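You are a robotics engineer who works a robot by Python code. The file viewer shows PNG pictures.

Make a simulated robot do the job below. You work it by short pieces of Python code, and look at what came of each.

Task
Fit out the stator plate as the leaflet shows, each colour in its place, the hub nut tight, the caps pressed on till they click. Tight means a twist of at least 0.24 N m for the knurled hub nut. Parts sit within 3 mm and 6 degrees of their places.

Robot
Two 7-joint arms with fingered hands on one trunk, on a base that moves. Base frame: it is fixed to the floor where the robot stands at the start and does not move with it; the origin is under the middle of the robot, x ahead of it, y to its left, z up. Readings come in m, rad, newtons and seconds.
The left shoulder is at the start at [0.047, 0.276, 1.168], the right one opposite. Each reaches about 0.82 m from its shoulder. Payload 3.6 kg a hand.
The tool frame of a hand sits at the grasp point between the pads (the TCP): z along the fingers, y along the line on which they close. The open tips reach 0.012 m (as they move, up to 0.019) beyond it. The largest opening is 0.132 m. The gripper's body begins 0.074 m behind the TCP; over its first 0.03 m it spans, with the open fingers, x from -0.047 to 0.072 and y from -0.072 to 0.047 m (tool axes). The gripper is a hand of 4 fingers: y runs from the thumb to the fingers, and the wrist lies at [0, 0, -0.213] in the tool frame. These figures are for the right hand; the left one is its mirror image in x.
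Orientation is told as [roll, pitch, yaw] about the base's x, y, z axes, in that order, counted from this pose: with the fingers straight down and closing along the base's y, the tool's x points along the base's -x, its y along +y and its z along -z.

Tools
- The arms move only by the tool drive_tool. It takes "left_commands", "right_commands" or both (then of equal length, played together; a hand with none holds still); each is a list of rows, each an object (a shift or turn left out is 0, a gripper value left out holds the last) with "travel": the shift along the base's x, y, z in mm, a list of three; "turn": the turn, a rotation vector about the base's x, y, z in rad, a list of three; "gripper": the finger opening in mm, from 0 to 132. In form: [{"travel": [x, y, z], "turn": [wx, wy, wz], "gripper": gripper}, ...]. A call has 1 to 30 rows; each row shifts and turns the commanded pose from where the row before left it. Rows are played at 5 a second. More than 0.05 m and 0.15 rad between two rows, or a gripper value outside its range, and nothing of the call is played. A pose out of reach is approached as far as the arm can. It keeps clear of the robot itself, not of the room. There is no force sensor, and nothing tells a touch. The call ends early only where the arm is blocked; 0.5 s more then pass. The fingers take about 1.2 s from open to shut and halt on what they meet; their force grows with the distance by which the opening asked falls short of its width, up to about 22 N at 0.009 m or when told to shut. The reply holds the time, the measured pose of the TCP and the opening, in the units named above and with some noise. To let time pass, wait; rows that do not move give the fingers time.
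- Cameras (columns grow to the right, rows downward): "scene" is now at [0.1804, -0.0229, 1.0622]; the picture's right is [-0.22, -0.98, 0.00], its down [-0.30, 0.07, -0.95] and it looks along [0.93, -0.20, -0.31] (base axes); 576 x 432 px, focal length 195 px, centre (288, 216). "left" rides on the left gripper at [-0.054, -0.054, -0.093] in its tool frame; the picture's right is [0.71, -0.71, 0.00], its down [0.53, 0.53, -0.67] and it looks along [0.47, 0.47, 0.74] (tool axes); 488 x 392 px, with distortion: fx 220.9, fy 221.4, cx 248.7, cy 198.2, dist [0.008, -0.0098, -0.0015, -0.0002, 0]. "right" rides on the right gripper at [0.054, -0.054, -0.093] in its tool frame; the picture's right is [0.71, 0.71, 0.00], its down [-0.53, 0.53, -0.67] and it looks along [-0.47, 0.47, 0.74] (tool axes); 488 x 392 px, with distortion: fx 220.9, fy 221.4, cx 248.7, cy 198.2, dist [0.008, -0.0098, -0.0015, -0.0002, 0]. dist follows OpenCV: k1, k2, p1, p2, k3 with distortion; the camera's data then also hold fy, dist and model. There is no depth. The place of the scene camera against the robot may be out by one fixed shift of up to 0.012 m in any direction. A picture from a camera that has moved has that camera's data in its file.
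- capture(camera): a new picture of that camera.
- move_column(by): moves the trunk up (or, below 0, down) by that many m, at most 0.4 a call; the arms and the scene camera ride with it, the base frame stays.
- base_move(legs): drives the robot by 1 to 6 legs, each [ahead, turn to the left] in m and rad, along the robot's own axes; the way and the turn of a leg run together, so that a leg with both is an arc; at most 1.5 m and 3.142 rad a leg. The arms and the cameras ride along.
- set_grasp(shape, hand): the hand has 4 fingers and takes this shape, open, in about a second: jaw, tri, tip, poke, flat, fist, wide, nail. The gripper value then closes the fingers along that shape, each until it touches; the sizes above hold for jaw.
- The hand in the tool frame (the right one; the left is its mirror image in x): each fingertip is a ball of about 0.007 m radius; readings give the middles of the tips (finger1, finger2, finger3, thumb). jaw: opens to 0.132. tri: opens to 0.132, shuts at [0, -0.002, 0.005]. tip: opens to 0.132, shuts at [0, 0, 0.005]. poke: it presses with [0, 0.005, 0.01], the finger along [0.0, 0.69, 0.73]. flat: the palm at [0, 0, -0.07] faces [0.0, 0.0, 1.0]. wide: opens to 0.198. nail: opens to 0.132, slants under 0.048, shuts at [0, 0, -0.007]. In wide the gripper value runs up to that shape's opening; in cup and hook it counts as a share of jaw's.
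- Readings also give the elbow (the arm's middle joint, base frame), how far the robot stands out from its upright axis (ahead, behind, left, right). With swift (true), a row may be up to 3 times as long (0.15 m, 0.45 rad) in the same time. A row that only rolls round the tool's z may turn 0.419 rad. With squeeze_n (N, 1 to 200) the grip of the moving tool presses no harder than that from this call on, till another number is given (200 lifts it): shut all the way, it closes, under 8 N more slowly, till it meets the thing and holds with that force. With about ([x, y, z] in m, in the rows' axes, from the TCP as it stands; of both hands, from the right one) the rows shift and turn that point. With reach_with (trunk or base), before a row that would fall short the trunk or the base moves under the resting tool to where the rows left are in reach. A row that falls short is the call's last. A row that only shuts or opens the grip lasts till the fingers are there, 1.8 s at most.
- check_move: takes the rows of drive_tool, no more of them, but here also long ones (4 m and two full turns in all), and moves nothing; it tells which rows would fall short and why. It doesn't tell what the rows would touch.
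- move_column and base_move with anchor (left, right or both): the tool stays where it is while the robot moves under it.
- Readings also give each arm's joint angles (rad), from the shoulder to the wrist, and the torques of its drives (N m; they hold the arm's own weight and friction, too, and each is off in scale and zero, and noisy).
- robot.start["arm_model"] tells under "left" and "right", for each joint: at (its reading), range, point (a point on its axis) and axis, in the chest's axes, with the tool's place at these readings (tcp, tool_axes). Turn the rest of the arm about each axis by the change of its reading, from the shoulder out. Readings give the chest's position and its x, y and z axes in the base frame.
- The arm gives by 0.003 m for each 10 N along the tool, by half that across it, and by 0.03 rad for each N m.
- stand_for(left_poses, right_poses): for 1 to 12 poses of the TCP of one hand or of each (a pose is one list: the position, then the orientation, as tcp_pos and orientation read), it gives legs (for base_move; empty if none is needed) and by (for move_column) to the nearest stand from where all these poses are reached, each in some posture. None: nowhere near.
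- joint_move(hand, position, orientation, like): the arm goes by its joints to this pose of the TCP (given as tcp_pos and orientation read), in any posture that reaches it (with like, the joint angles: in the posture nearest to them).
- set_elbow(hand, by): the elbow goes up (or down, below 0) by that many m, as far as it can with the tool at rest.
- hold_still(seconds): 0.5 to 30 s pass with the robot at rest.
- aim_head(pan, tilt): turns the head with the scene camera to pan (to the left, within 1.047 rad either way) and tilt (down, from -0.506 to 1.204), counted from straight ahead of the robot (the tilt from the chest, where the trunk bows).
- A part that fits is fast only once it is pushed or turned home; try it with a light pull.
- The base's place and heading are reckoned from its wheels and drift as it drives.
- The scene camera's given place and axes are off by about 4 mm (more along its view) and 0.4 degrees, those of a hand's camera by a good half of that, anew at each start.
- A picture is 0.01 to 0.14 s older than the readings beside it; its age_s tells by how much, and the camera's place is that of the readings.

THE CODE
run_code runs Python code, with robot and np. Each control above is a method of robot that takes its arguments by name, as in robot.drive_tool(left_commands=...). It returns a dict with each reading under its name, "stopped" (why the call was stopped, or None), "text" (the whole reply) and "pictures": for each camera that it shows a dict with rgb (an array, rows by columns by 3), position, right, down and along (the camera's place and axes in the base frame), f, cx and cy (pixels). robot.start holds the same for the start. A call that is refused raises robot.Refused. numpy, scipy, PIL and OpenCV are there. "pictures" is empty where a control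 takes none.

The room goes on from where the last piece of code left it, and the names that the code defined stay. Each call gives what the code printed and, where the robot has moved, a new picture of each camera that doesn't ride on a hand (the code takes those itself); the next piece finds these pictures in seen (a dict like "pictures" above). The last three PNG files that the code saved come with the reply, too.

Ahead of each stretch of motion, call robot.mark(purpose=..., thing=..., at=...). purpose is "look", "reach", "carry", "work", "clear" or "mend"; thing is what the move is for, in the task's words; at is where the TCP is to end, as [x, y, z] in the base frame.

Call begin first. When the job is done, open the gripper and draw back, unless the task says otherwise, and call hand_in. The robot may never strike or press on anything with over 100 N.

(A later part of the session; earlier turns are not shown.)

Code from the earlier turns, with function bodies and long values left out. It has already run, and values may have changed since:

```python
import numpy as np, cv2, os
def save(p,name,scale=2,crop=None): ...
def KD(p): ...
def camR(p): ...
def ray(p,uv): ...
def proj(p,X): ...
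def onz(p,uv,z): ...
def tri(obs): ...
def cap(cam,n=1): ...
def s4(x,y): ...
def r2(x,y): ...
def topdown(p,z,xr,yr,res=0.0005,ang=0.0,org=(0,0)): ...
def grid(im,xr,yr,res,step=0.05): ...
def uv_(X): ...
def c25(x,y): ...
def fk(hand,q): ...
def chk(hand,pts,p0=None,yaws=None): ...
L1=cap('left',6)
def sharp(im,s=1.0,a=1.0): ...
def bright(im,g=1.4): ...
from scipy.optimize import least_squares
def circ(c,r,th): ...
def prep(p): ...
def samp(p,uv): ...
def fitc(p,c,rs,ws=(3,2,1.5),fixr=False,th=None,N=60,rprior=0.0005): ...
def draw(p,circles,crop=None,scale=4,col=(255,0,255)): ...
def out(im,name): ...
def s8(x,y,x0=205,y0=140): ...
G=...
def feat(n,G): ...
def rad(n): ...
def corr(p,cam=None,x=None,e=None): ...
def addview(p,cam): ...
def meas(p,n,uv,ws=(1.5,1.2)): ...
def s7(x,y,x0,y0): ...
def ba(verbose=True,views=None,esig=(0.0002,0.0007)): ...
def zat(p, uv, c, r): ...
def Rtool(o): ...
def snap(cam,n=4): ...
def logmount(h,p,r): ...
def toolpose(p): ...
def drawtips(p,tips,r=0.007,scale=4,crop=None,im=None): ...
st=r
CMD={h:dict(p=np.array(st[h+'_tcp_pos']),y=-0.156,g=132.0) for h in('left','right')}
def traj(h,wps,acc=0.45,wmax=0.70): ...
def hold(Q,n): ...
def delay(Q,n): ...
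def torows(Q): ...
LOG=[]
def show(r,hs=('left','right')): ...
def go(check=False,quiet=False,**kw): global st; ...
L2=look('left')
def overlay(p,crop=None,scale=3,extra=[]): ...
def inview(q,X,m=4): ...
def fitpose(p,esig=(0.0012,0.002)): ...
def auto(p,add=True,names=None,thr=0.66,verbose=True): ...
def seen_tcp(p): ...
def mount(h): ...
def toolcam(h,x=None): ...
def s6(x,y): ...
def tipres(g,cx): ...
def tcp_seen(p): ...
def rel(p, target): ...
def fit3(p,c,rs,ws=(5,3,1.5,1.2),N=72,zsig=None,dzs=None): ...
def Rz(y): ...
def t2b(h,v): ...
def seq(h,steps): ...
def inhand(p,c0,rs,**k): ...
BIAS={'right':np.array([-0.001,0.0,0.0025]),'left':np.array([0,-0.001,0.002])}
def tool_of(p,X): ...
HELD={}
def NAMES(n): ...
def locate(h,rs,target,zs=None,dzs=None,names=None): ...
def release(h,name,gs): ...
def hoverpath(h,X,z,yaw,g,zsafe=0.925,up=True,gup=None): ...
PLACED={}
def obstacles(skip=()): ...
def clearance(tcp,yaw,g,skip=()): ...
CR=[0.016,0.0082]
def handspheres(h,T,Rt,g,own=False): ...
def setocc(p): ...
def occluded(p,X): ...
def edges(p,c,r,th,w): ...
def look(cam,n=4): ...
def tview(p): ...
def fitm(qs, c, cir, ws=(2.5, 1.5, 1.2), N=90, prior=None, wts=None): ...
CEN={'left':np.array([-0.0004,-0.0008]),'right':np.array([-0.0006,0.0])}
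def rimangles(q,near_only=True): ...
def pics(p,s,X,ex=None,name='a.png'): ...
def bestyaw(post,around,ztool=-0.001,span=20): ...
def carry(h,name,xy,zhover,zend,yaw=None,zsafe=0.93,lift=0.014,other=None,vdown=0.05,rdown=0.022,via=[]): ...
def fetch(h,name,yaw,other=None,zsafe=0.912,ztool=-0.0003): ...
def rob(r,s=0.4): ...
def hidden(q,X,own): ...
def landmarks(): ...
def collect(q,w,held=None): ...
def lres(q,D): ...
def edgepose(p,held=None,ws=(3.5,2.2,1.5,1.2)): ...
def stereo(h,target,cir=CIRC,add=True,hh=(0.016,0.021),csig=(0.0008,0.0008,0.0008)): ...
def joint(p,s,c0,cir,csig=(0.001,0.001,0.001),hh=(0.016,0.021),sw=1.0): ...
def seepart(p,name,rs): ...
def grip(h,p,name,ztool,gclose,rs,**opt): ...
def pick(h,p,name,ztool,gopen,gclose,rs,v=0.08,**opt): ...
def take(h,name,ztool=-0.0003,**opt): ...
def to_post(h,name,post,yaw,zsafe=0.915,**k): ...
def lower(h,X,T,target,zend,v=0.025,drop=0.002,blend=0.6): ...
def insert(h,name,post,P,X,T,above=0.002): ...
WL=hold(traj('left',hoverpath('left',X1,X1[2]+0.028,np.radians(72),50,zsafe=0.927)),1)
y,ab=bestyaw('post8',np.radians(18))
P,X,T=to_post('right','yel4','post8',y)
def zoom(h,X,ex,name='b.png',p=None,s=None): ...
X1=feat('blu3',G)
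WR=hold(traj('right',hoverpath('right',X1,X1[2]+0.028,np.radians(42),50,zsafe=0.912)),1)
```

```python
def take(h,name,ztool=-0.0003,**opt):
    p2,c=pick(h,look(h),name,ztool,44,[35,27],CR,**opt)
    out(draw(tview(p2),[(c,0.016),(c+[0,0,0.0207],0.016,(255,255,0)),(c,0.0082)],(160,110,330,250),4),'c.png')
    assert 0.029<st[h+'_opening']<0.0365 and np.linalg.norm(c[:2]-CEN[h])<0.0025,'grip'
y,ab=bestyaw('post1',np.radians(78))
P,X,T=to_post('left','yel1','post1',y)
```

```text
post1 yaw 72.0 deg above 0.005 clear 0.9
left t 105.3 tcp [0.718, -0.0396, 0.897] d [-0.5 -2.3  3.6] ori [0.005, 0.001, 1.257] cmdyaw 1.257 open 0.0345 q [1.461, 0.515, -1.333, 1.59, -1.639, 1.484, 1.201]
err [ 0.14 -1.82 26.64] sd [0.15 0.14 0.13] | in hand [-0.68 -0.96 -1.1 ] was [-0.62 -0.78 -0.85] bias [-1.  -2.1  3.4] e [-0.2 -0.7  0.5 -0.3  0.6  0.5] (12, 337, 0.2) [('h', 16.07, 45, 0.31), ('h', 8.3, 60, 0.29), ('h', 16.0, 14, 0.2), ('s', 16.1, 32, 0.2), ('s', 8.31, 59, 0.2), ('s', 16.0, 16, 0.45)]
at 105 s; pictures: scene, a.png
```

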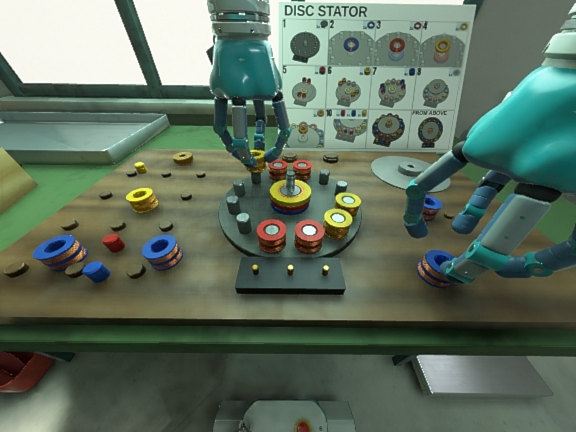

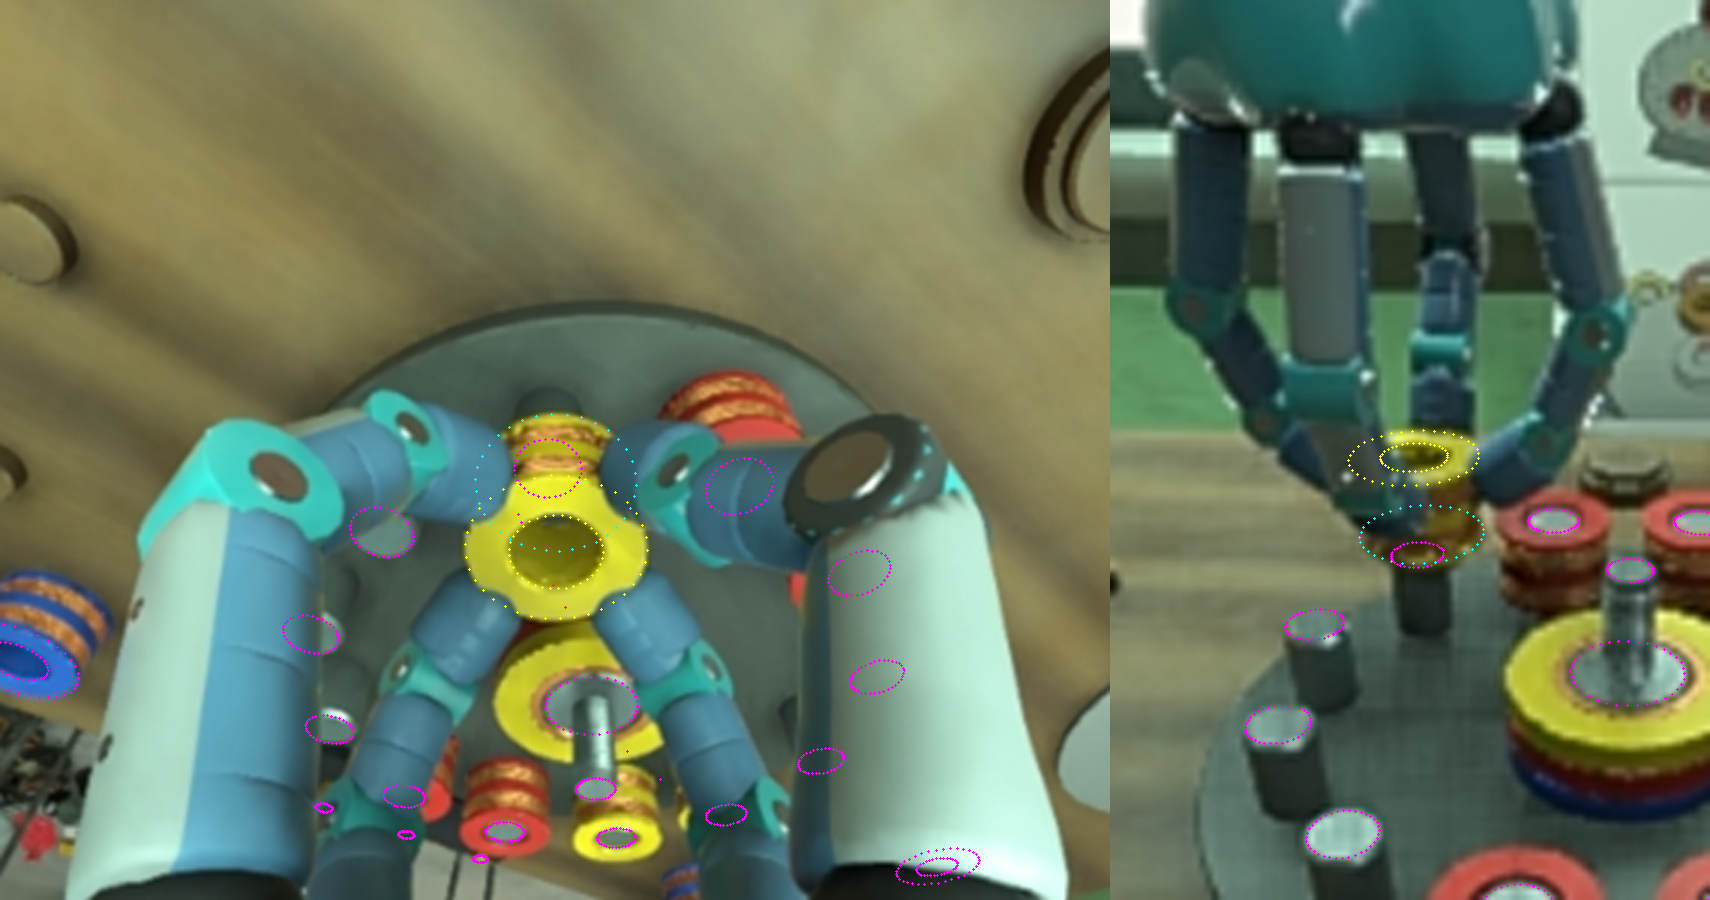

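```python
insert('left','yel1','post1',P,X,T,above=0.0055)
y,ab=bestyaw('post2',np.radians(18))
fetch('left','yel2',np.radians(20))
P,X,T=to_post('left','yel2','post2',y)
```

```text
left t 106.1 tcp [0.717, -0.0383, 0.8921] d [-1.4 -2.1  2.7] ori [0.005, 0.003, 1.257] cmdyaw 1.257 open 0.0345 q [1.452, 0.518, -1.339, 1.592, -1.646, 1.478, 1.199]
err [ 0.12 -0.22 22.43] sd [0.14 0.13 0.14] | in hand [-0.72 -0.99 -1.17] was [-0.68 -0.96 -1.1 ] bias [-0.9 -1.6  3.2] e [ 0.6 -1.4 -0.1 -1.1 -0.6 -0.2] (14, 363, 0.17) [('h', 16.07, 46, 0.29), ('h', 8.3, 60, 0.32), ('h', 16.0, 13, 0.2), ('s', 16.1, 30, 0.15), ('s', 8.3, 56, 0.4), ('s', 16.0, 15, 0.4)]
left t 107.0 tcp [0.7177, -0.0366, 0.8858] d [-0.5 -0.3  2.7] ori [0.003, 0.003, 1.257] cmdyaw 1.257 open 0.0345 q [1.442, 0.517, -1.346, 1.592, -1.656, 1.468, 1.197]
err [ 0.24  0.55 15.91] sd [0.14 0.14 0.14] | in hand [-0.62 -0.97 -1.07] was [-0.68 -0.96 -1.1 ] bias [-0.6 -0.7  3. ] e [ 0.5  0.1  0.2 -0.4  0.4 -0.4] (13, 351, 0.21) [('h', 16.08, 45, 0.29), ('h', 8.3, 60, 0.33), ('h', 16.0, 14, 0.14), ('s', 16.1, 33, 0.22), ('s', 8.3, 53, 0.28), ('s', 16.0, 15, 0.52)]
left t 107.8 tcp [0.7179, -0.036, 0.8754] d [-0.2  0.7  2.7] ori [0.005, 0.003, 1.257] cmdyaw 1.257 open 0.0345 q [1.428, 0.508, -1.356, 1.583, -1.67, 1.454, 1.196]
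err [0.44 0.56 6.17] sd [0.13 0.12 0.14] | in hand [-0.78 -1.09 -1.4 ] was [-0.68 -0.96 -1.1 ] bias [-0.4 -0.4  3.4] e [ 0.3  0.1 -0.9  0.7 -0.7 -0.1] (10, 318, 0.11) [('h', 16.06, 45, 0.29), ('h', 8.29, 59, 0.4), ('h', 16.0, 13, 0.1), ('s', 16.09, 31, 0.19), ('s', 8.3, 60, 0.19), ('s', 16.0, 14, 0.65)]
post2 yaw 12.0 deg above 0.005 clear 0.9
yel2 pick clearance 28.4
left t 110.9 tcp [0.6887, 0.1245, 0.8912] d [-0.6 -0.4  3.7] ori [-0.004, 0.001, 0.348] cmdyaw 0.349 open 0.0503 q [1.309, 1.026, -1.342, 2.072, -1.669, 1.408, 0.25]
yel2 hover: moved [ 0.2 -0.1  0. ] fit [-0.4  0.1 27.9] score 0.65 bias [-0.9 -0.6  2.4]
left t 111.9 tcp [0.6886, 0.1238, 0.8618] d [-0.3 -1.7  2.5] ori [-0.002, 0.002, 0.35] cmdyaw 0.349 open 0.043 q [1.26, 1.0, -1.374, 2.046, -1.735, 1.372, 0.25]
yel2 before closing: moved [ 0.2 -0.1  0. ] fit [-0.4 -0.3 -0.8] free [-0.4 -0.4 -0.9] score 0.56
left t 113.2 tcp [0.6886, 0.1238, 0.8616] d [-0.3 -1.7  2.3] ori [-0.002, 0.002, 0.35] cmdyaw 0.349 open 0.0357 q [1.26, 1.0, -1.374, 2.046, -1.735, 1.372, 0.251]
in hand [-0.31 -0.88 -0.8 ] [16.0863  8.3376] score 0.60 [[-0.0189, -0.0004, 0.003], [-0.0002, 0.0195, 0.0036], [0.0202, -0.0003, 0.0022], [-0.0002, -0.0197, 0.0028]]
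left t 115.1 tcp [0.687, -0.0105, 0.8969] d [-0.6  0.2  3.4] ori [0.005, -0.001, 0.21] cmdyaw 0.209 open 0.0356 q [1.433, 0.609, -1.346, 1.792, -1.658, 1.48, 0.26]
err [ 0.17  0.94 26.78] sd [0.14 0.11 0.19] | in hand [-0.52 -1.02 -1.38] was [-0.31 -0.88 -0.8 ] bias [-1.   0.7  3.2] e [-0.5 -0.1  0.9  0.4 -0.5  0.2] (11, 290, 0.16) [('h', 16.06, 47, 0.21), ('h', 8.3, 60, 0.29), ('h', 16.0, 13, 0.09), ('s', 16.1, 15, 0.1), ('s', 8.3, 7, 0.11), ('s', 16.0, 14, 0.5)]
at 115 s; pictures: scene, b.png, c.png, a.png
```

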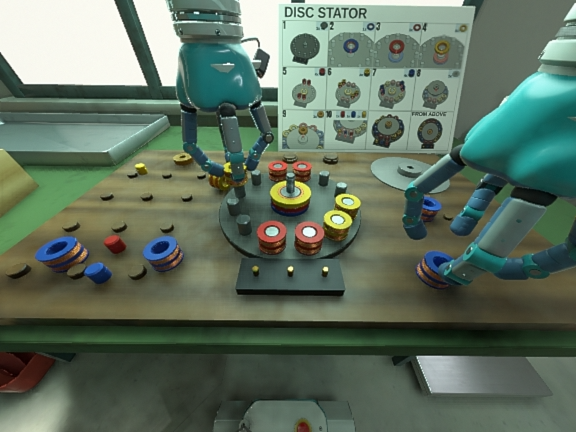

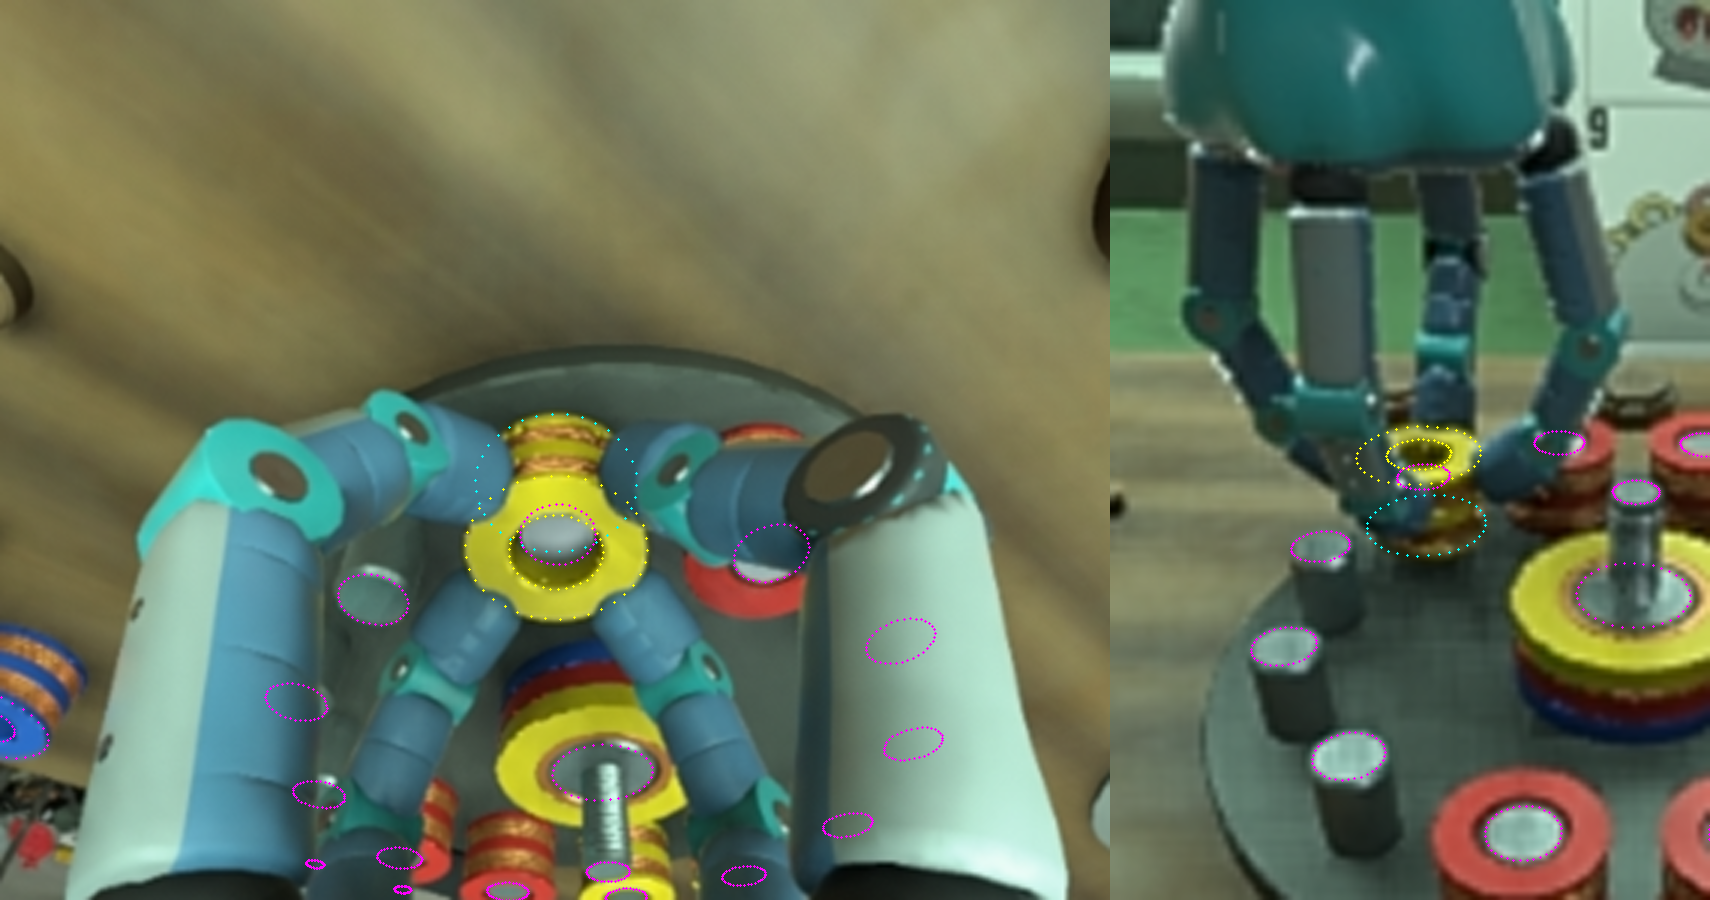

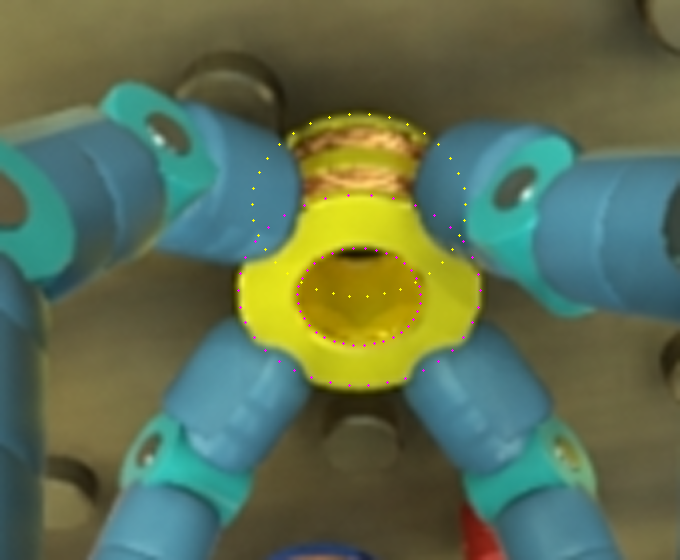

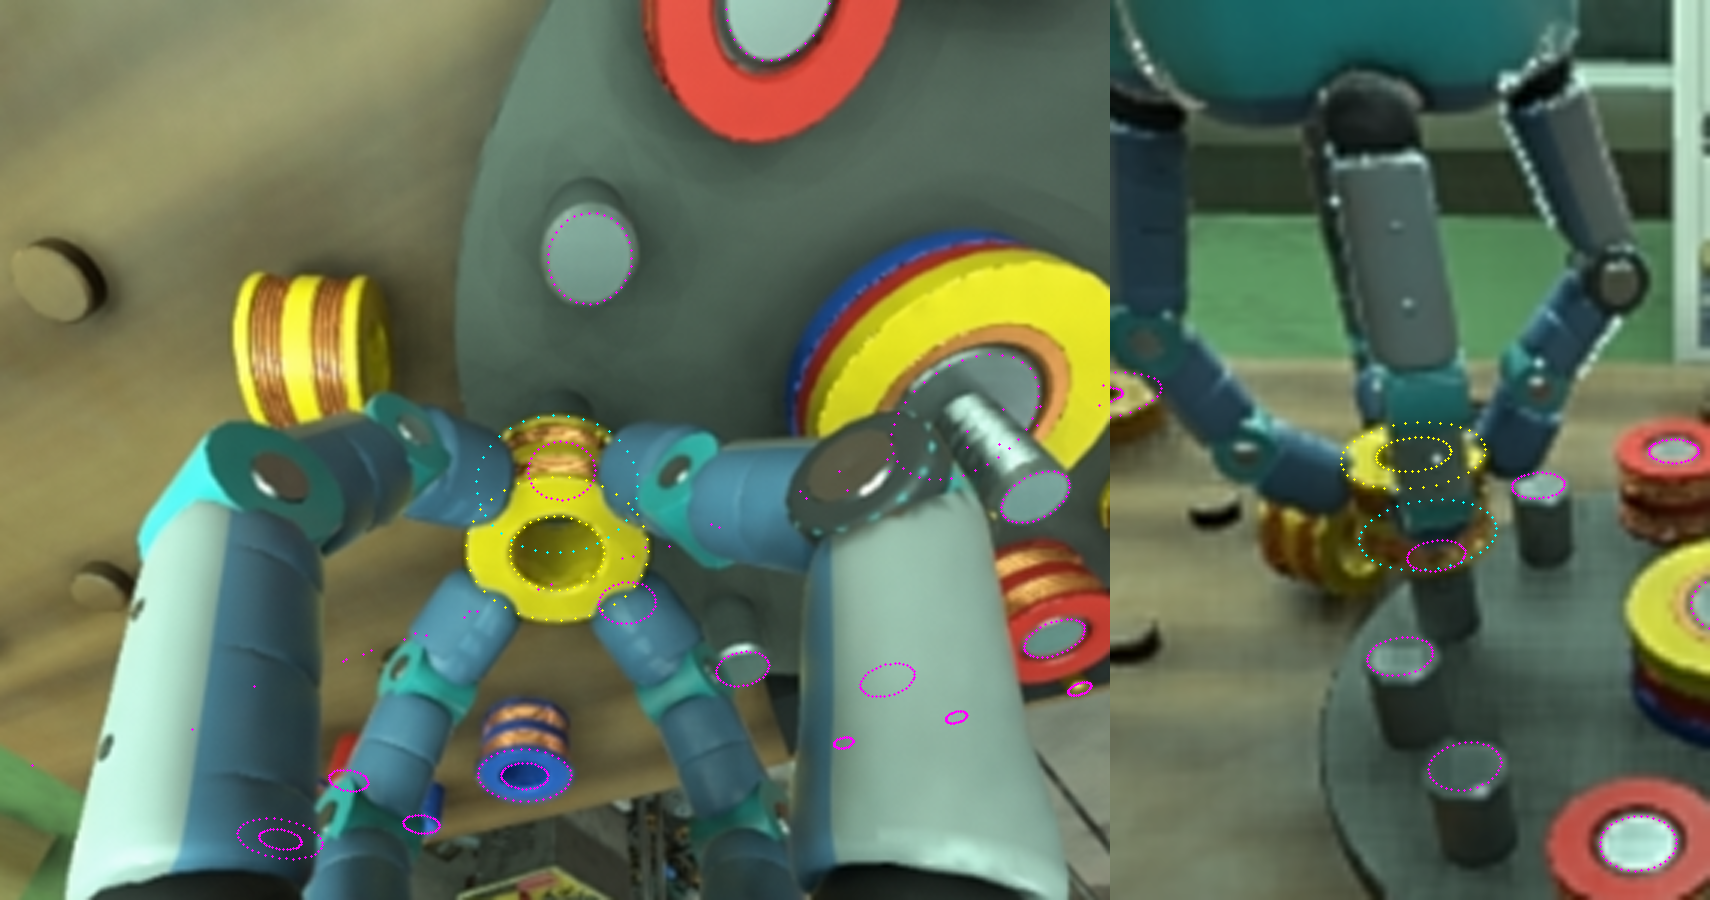

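```python
del PLACED['post1']
print([ (r['time_s'],r['left_opening']) for r in LOG[-12:]])
La=look('left',10);edgepose(La,(X,0.016,0.021));Sa=look('scene',10);auto(Sa,add=False,verbose=False)
save(La,'a.png',14,(130,80,210,150));save(Sa,'b.png',18,(195,150,265,205))
qa=corr(La,e=La['e'])
def s3(x,y): return (64+(x+.5)/3-.5,(y+.5)/3-.5)
print(onz(qa,s3(250,350),G['zcoil']-0.0212+0.016),onz(qa,s3(372,350),G['zcoil']-0.0212+0.016))
print([(round(r['time_s'],1),r['left_opening'],r['left_fingertips']) for r in LOG[-9:-5]])
```

```text
[(100.2, 0.0508), (102.1, 0.0435), (103.2, 0.035), (105.3, 0.0345), (106.1, 0.0345), (107.0, 0.0345), (107.8, 0.0345), (108.6, 0.0371), (110.9, 0.0503), (111.9, 0.043), (113.2, 0.0357), (115.1, 0.0356)]
[0.7375 0.0308 0.8568] [0.7242 0.01   0.8568]
[(105.3, 0.0345, [[-0.0201, 0.0003, 0.0025], [-0.0006, 0.0185, 0.0031], [0.0187, -0.0002, 0.0034], [0.0002, -0.0194, 0.0035]]), (106.1, 0.0345, [[-0.0201, 0.0003, 0.0025], [-0.0006, 0.0185, 0.0031], [0.0187, -0.0002, 0.0034], [0.0002, -0.0194, 0.0035]]), (107.0, 0.0345, [[-0.0201, 0.0003, 0.0025], [-0.0006, 0.0185, 0.0031], [0.0187, -0.0002, 0.0034], [0.0002, -0.0194, 0.0035]]), (107.8, 0.0345, [[-0.0201, 0.0003, 0.0025], [-0.0006, 0.0185, 0.0031], [0.0187, -0.0002, 0.0034], [0.0002, -0.0194, 0.0035]])]
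at 115 s; pictures: a.png, b.png
```

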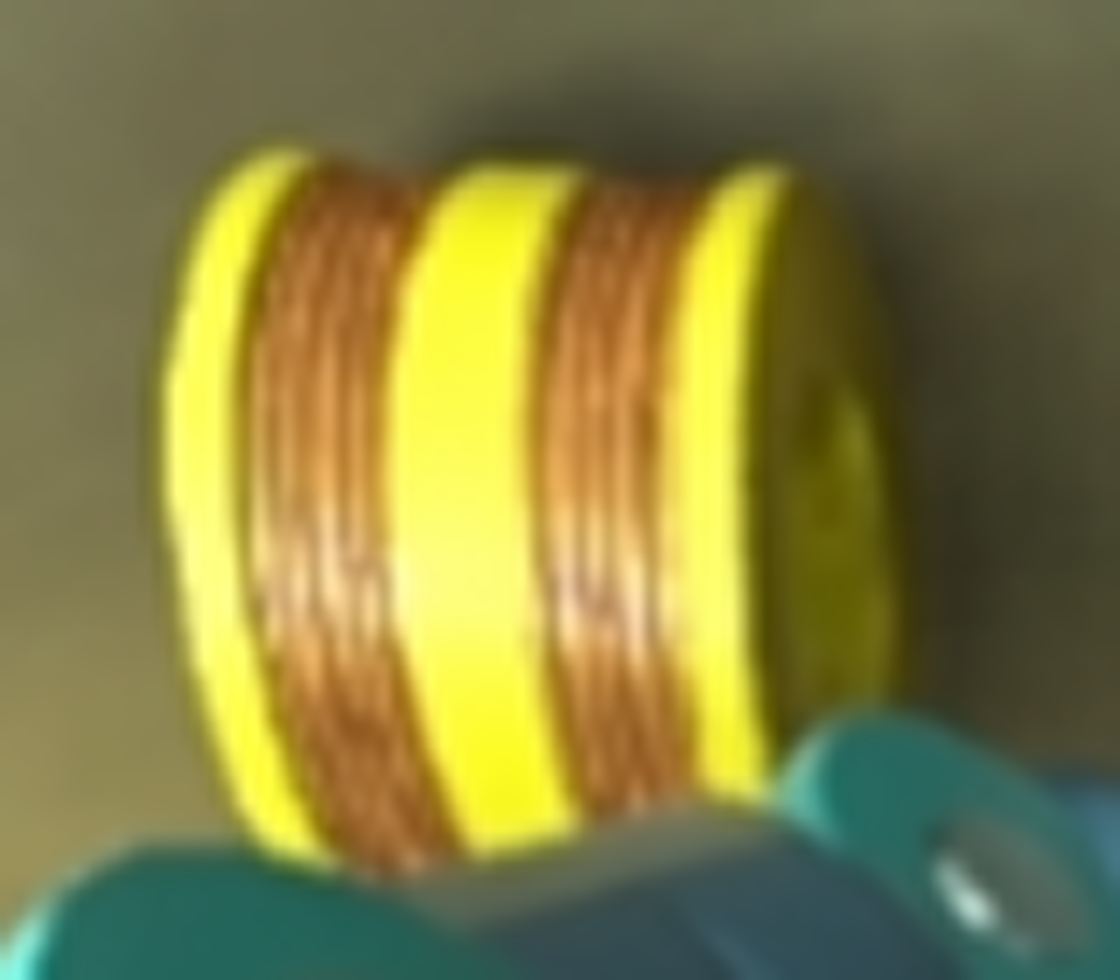

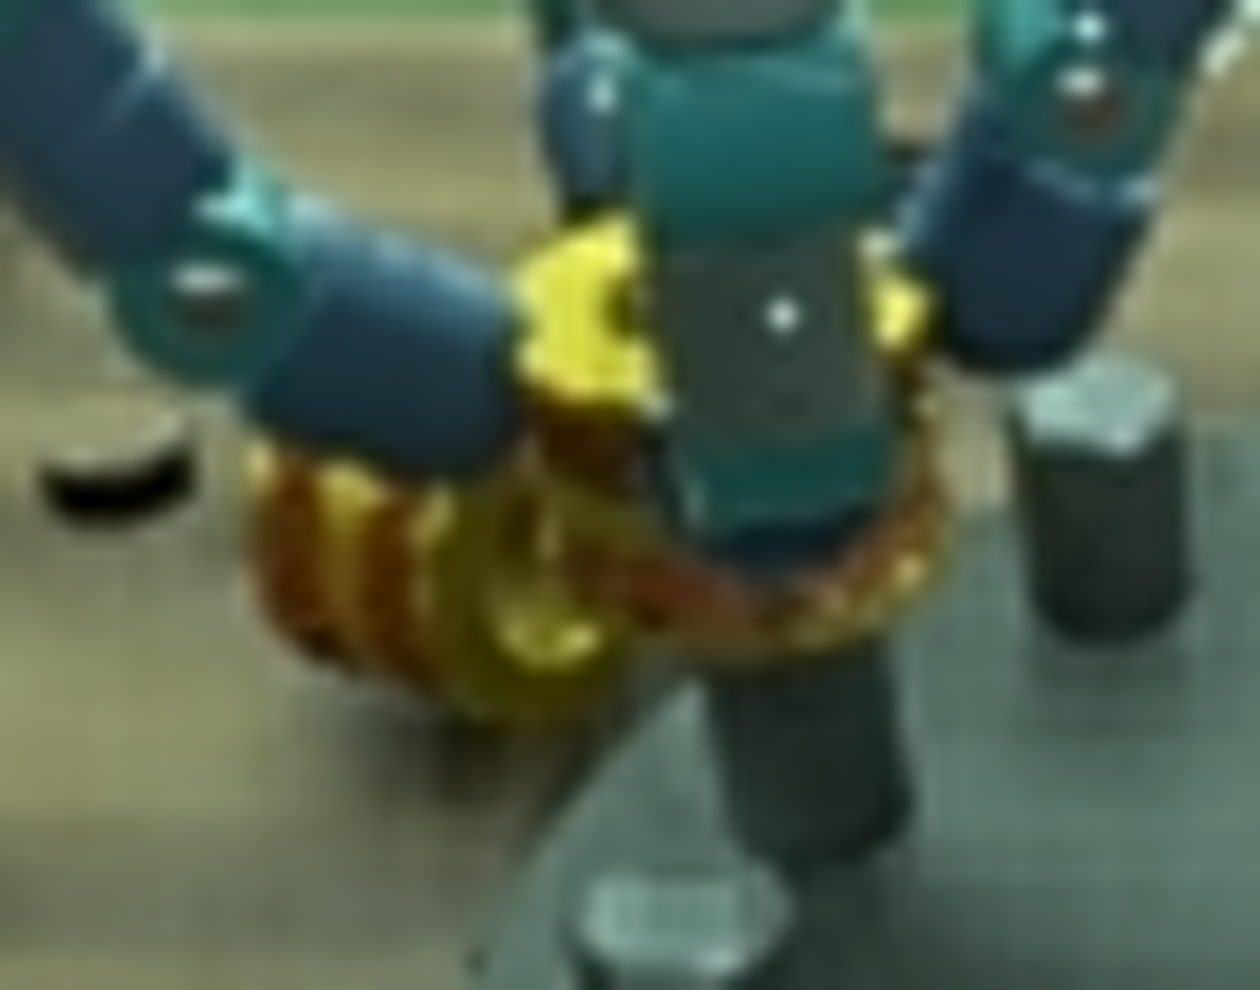

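```python
y,ab=bestyaw('post1',np.radians(-12))
P=feat('post1',G);h='left';p0=CMD[h]['p'].copy();off=Rz(y)@HELD[h]
tg=np.array([P[0]-off[0],P[1]-off[1],G['zpost']+0.0245+HELD[h][2]])-BIAS[h]
robot.mark(purpose='carry',thing='yellow coil',at=[float(P[0]),float(P[1]),G['zpost']+0.005])
go(left=hold(traj(h,[dict(p=(p0+tg)/2+[0,0,0.009],y=(y+CMD[h]['y'])/2,r=0.02,v=0.1),dict(p=tg,y=y,v=0.06)]),1))
p,s,c,X,T=stereo(h,P);pics(p,s,X);HELD[h]=c
```

```text
post1 yaw -18.0 deg above 0.005 clear 0.9
left t 116.5 tcp [0.7187, -0.0357, 0.8958] d [-0.6  0.1  3.9] ori [-0.002, 0.003, -0.321] cmdyaw -0.314 open 0.0356 q [1.461, 0.522, -1.353, 1.588, -1.635, 1.466, -0.384]
err [ 0.76  0.27 24.28] sd [0.1  0.13 0.14] | in hand [-0.36 -0.86 -1.17] was [-0.52 -1.02 -1.38] bias [-0.  -0.2  2.5] e [ 1.   1.6 -0.2 -0.5 -0.6  0.2] (14, 351, 0.14) [('h', 16.08, 46, 0.19), ('h', 8.3, 59, 0.41), ('h', 16.0, 14, 0.21), ('s', 16.1, 34, 0.2), ('s', 8.29, 58, 0.29), ('s', 16.0, 15, 0.5)]
at 117 s; pictures: scene, a.png
```

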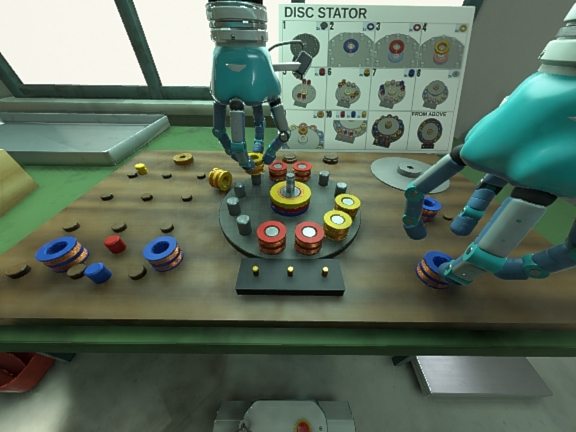

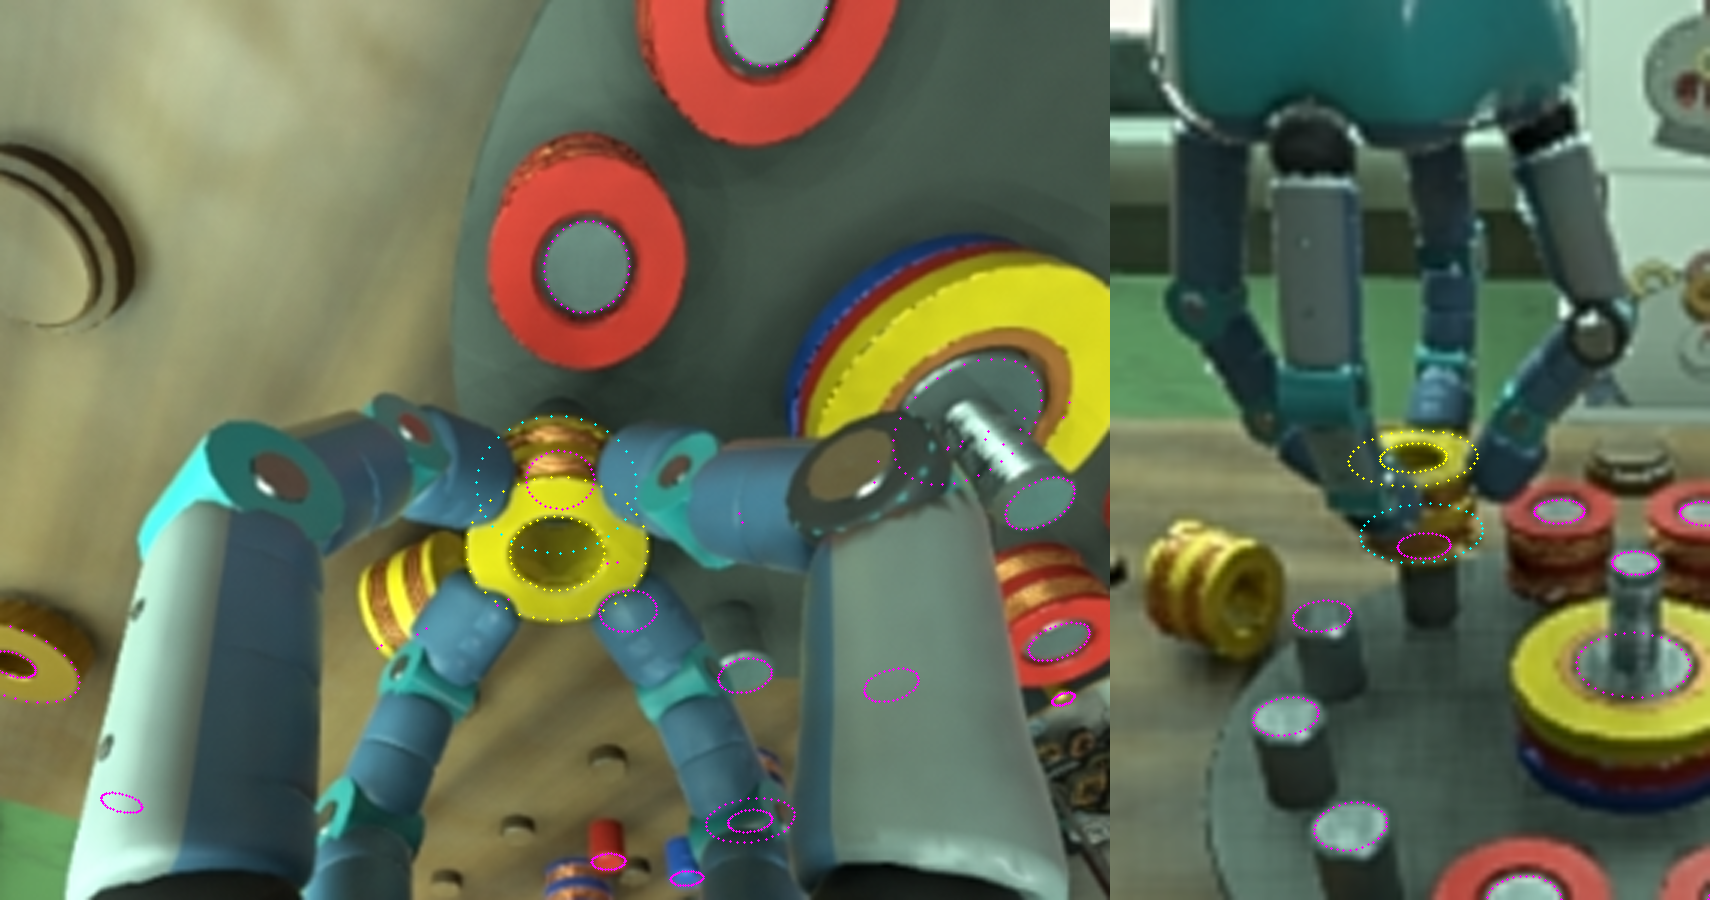

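```python
def insert(h,name,post,P,X,T,above=0.002):
    zp=G['zpost'];c0=HELD[h].copy();blend=0.6
    assert np.linalg.norm((X-P)[:2])<0.004 and X[2]-zp>0.0215
    if np.linalg.norm((BIAS[h]-(T-CMD[h]['p']))[:2])>0.0013 and X[2]-zp>0.0235:
        lower(h,X,T,P,T[2]-(X[2]-zp-0.0222),drop=0.001,blend=0.4)
        p,s,c,X,T=stereo(h,P);blend=0.4
    lower(h,X,T,P,T[2]-(X[2]-zp-0.016),drop=0.0006,blend=blend)
    p,s,c,X,T=stereo(h,P,add=False);pics(p,s,X,name='b.png')
    assert np.linalg.norm(c-c0)<0.0012 and X[2]-zp<0.0185 and np.linalg.norm((X-P)[:2])<0.0014,'check'
    d=P-X
    go(**{h:[dict(p=CMD[h]['p']+[0.7*d[0],0.7*d[1],-(X[2]-zp-above)],v=0.035)]})
    p,s,c,X,T=stereo(h,P,add=False);pics(p,s,X,name='b.png')
    assert np.linalg.norm(c-c0)<0.002 and X[2]-zp<above+0.0025,'check2'
    HELD[h]=c
    release(h,name,[34,39])
    return seated(h,name,post,X)
def seated(h,name,post,X):
    P=feat(post,G);p=look(h);edgepose(p,(P,0.016,0.021));q=corr(p,e=p['e']);s=look('scene',5);auto(s,add=False,verbose=False)
    res=[fitc(q,Y,[0.0161,0.0084],ws=(1.5,1.2),fixr=True) for Y in (P,X)]
    print('opening',st[h+'_opening'],'seat score %.2f off'%res[0][2],np.round((res[0][0]-P)*1000,1),'still held score %.2f'%res[1][2],np.round((res[1][0]-X)*1000,1))
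    pics(p,s,P,name='b.png')
    ok=res[0][2]>0.3 and np.linalg.norm((res[0][0]-P)[:2])<0.0013 and np.linalg.norm((res[1][0]-X)[:2])>np.linalg.norm((res[0][0]-P)[:2])
    if ok: PLACED[post]=name
    return ok
print(insert('left','yel2','post1',P,X,T,above=0.0065))
```

```text
left t 117.4 tcp [0.7186, -0.036, 0.8867] d [-0.4  0.   3.1] ori [-0.001, 0.003, -0.317] cmdyaw -0.314 open 0.0354 q [1.45, 0.517, -1.361, 1.59, -1.648, 1.454, -0.377]
err [-0.26  0.03 17.19] sd [0.1  0.13 0.15] | in hand [-0.52 -0.99 -1.22] was [-0.36 -0.86 -1.17] bias [-0.9 -0.1  3.6] e [ 1.2  0.7 -0.1 -0.6 -1.1  1.1] (14, 343, 0.13) [('h', 16.07, 44, 0.23), ('h', 8.29, 60, 0.29), ('h', 16.0, 14, 0.21), ('s', 16.11, 31, 0.3), ('s', 8.31, 57, 0.3), ('s', 16.0, 15, 0.5)]
left t 118.3 tcp [0.718, -0.0376, 0.8752] d [-1.2 -1.6  2.3] ori [-0.001, 0.005, -0.317] cmdyaw -0.314 open 0.0354 q [1.435, 0.506, -1.374, 1.578, -1.665, 1.438, -0.38]
err [-0.21 -0.4   5.48] sd [0.09 0.13 0.15] | in hand [-0.49 -0.95 -1.22] was [-0.36 -0.86 -1.17] bias [-1.  -0.5  2.6] e [ 0.4 -0.2  0.3 -0.1 -0.6  0.5] (12, 334, 0.18) [('h', 16.07, 43, 0.21), ('h', 8.29, 59, 0.39), ('h', 16.0, 14, 0.3), ('s', 16.1, 32, 0.2), ('s', 8.3, 60, 0.25), ('s', 16.0, 14, 0.35)]
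opening 0.0376 seat score 0.17 off [-0.2  0.6  0. ] still held score 0.60 [ 0.4 -0.8  0. ]
False
at 119 s; pictures: scene, b.png
```

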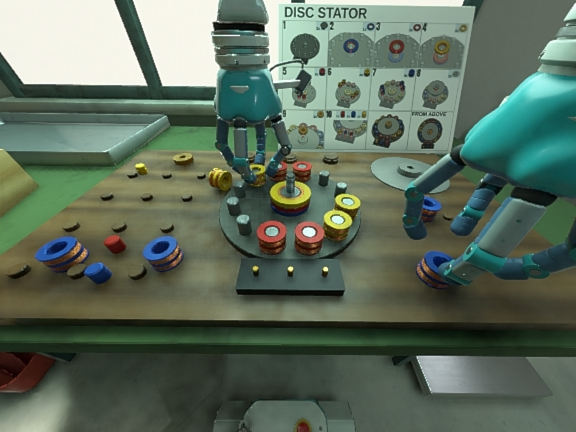

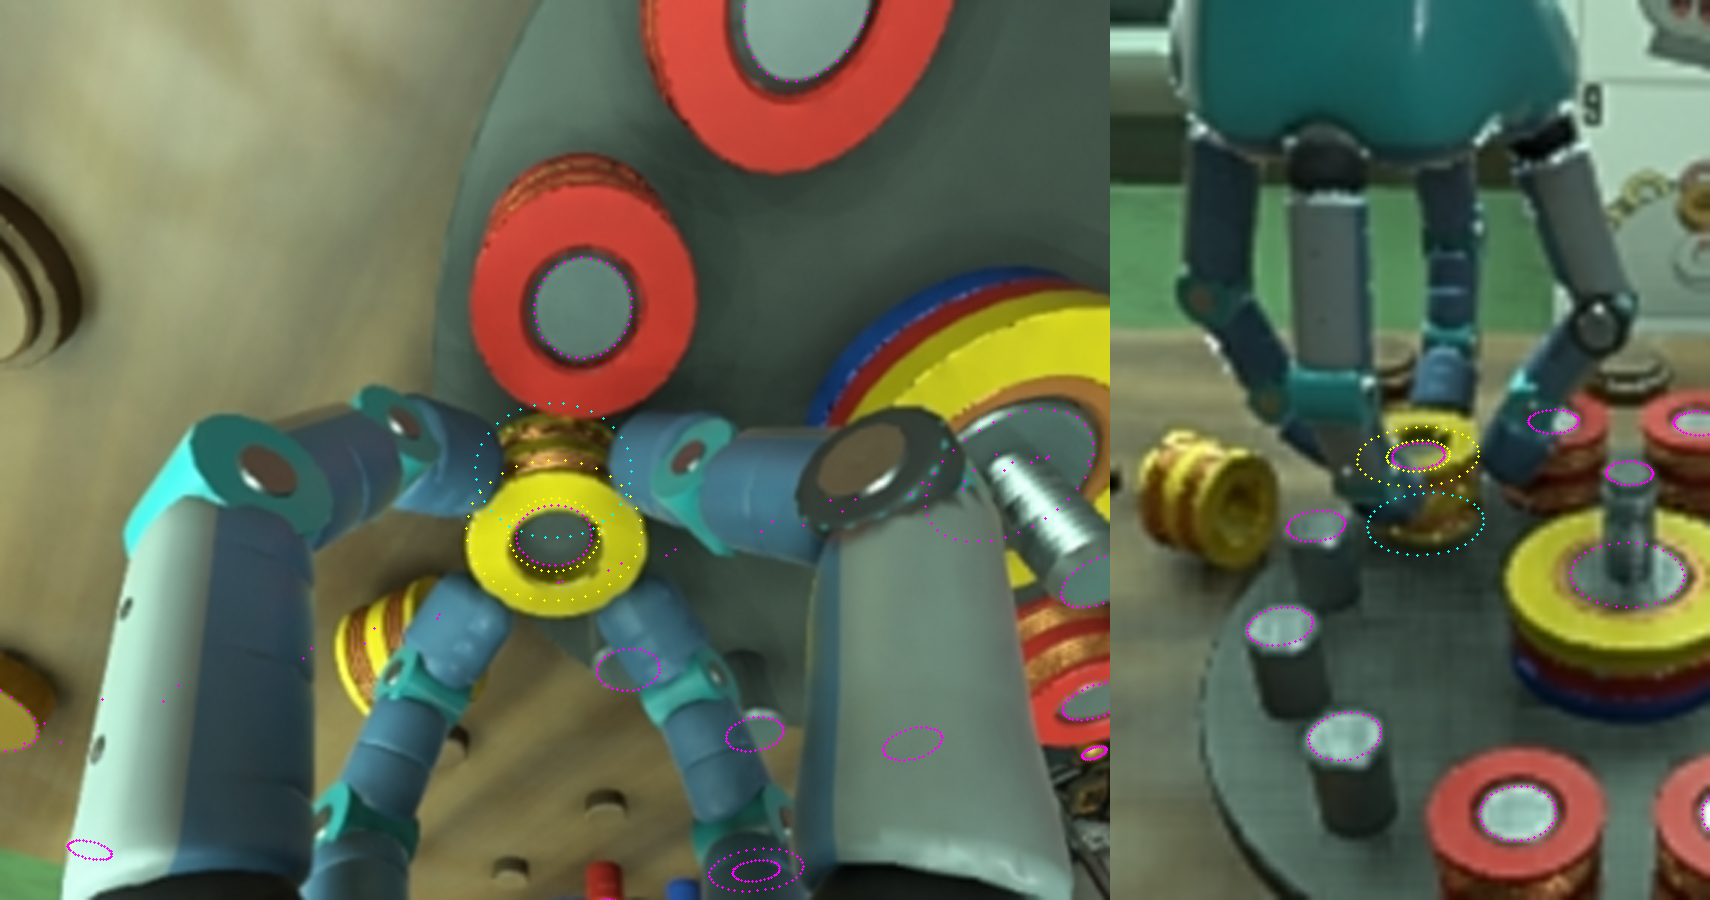

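```python
Xh=P+[0,0,0.0055]
release('left','yel2',[45]);print(st['left_fingertips'])
print(seated('left','yel2','post1',Xh))
```

```text
[[-0.0286, -0.0007, 0.0051], [-0.0004, 0.0276, 0.0046], [0.0284, -0.0001, 0.0054], [0.0004, -0.028, 0.0049]]
opening 0.0435 seat score 0.53 off [0.5 0.4 0. ] still held score 0.21 [ 0.5 -0.5  0. ]
True
at 120 s; pictures: scene, b.png
```

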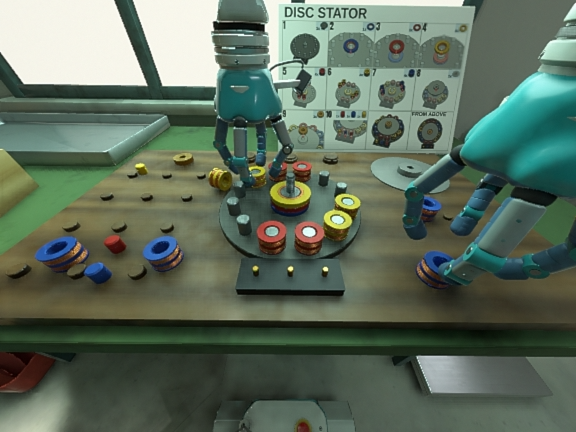

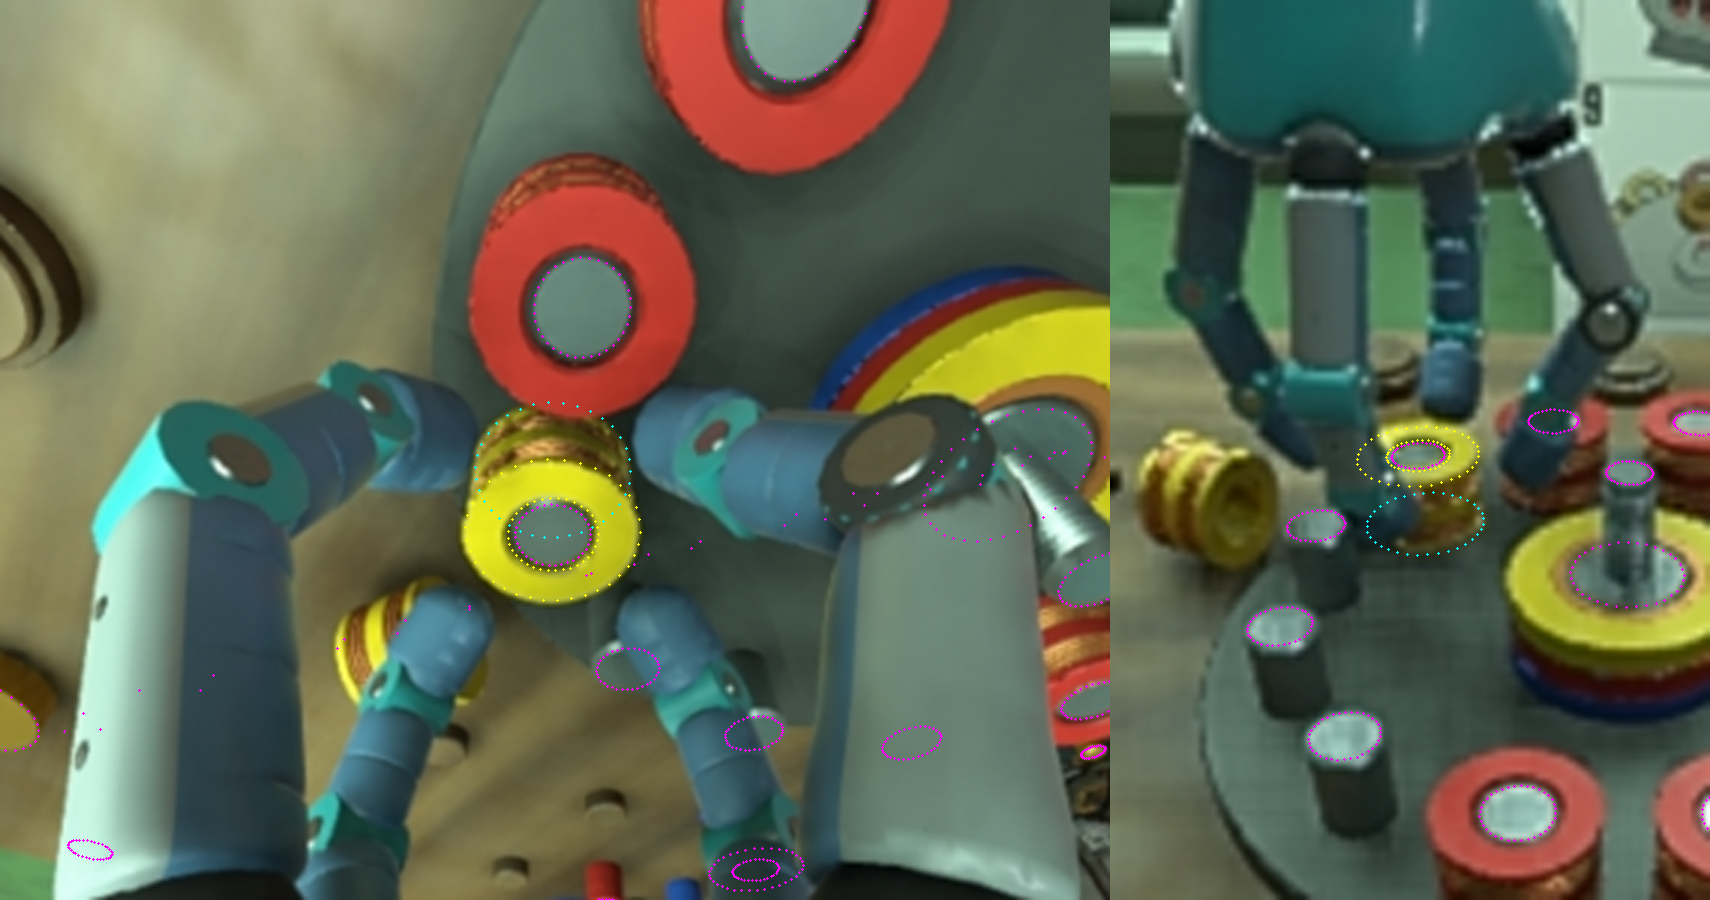

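```python
ZB=G['zcoil']-0.0212
Lb=look('left',6);edgepose(Lb);Sb=look('scene',10);auto(Sb,add=False,verbose=False)
def vc(x,s,r,th):
    a=np.array([np.cos(x[2]),np.sin(x[2]),0]);b=np.array([-a[1],a[0],0])
    return np.array([x[0],x[1],ZB+0.016])+s*a+r*(np.outer(np.cos(th),b)+np.outer(np.sin(th),[0,0,1]))
def drawlying(q,x,crop,scale):
    im=draw(q,[],crop,scale);th=np.linspace(0,2*np.pi,48,endpoint=False)
    for s_,r_,cl in((-0.0106,0.016,(255,0,255)),(0.0106,0.016,(0,255,255)),(-0.0106,0.0083,(255,0,255))):
        for u in proj(q,vc(x,s_,r_,th)): cv2.circle(im,(int(round((u[0]-crop[0]+.5)*scale-.5)),int(round((u[1]-crop[1]+.5)*scale-.5))),1,cl,-1)
    return im
def ymask(p):
    f=p['rgb'].astype(float);return f
def fitlying(qs,x,ws=(4,2.5,1.5,1.2)):
    th0=np.linspace(0,2*np.pi,60,endpoint=False);x=np.array(x,float)
    for w in ws:
        E=[]
        for q in qs:
            a=np.array([np.cos(x[2]),np.sin(x[2]),0]);C=np.array([x[0],x[1],ZB+0.016])
            for s_,r_ in((-0.0106,0.016),(0.0106,0.016)):
                X=vc(x,s_,r_,th0);nr=(X-(C+s_*a))/r_;v=q['position']-X;v/=np.linalg.norm(v,axis=1)[:,None]
                vis=((nr*v).sum(1)>0.05)|((v@a)*np.sign(s_)>0.1);vis&=~occluded(q,X)&(X[:,2]>ZB+0.004);th=th0[vis]
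                if len(th)<3: continue
                uv=proj(q,vc(x,s_,r_,th));t=proj(q,vc(x,s_,r_,th+1e-3))-uv;t/=np.linalg.norm(t,axis=1)[:,None];n=np.c_[t[:,1],-t[:,0]]
                ww=w if q['cam']!='scene' else max(1,0.6*w);s=np.arange(-ww-0.5,ww+0.51,0.1);I=samp(q,uv[:,None]+s[None,:,None]*n[:,None]);g=np.linalg.norm(I[:,10:]-I[:,:-10],axis=2);ss=s[5:-5]
                k=(g*np.exp(-(ss/(1.3*ww))**2)).argmax(1);E.append((q,s_,r_,th,uv+ss[k][:,None]*n,n,np.minimum(1,g.max(1)/25)))
        x=least_squares(lambda x:np.concatenate([((proj(q,vc(x,s_,r_,th))-e)*n).sum(1)*g for q,s_,r_,th,e,n,g in E]),x,loss='cauchy',f_scale=0.5,x_scale=[.001,.001,.05]).x
    return x
qs=[corr(La,e=La['e']),corr(Sb,e=Sb['e']),corr(Lb,e=Lb['e'])]
xl=fitlying(qs,[0.730,0.020,np.radians(57)]);print(xl,np.degrees(xl[2]))
out(np.hstack([drawlying(qs[0],xl,(125,75,205,155),8),drawlying(qs[1],xl,(200,160,240,200),16),drawlying(qs[2],xl,(165,175,245,255),8)]),'a.png')
xr=(0.52,0.90);yr=(-0.12,0.27)
a=grid(topdown(corr(L2,e=L2['e']),ZB+0.004,xr,yr,0.0005),xr,yr,0.0005);b=grid(topdown(corr(L1,e=L1['e']),ZB+0.004,xr,yr,0.0005),xr,yr,0.0005)
out(np.hstack([a,b]),'b.png')
```

```text
[0.7278 0.0198 0.9935] 56.9210536117703
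at 120 s; pictures: a.png, b.png
```

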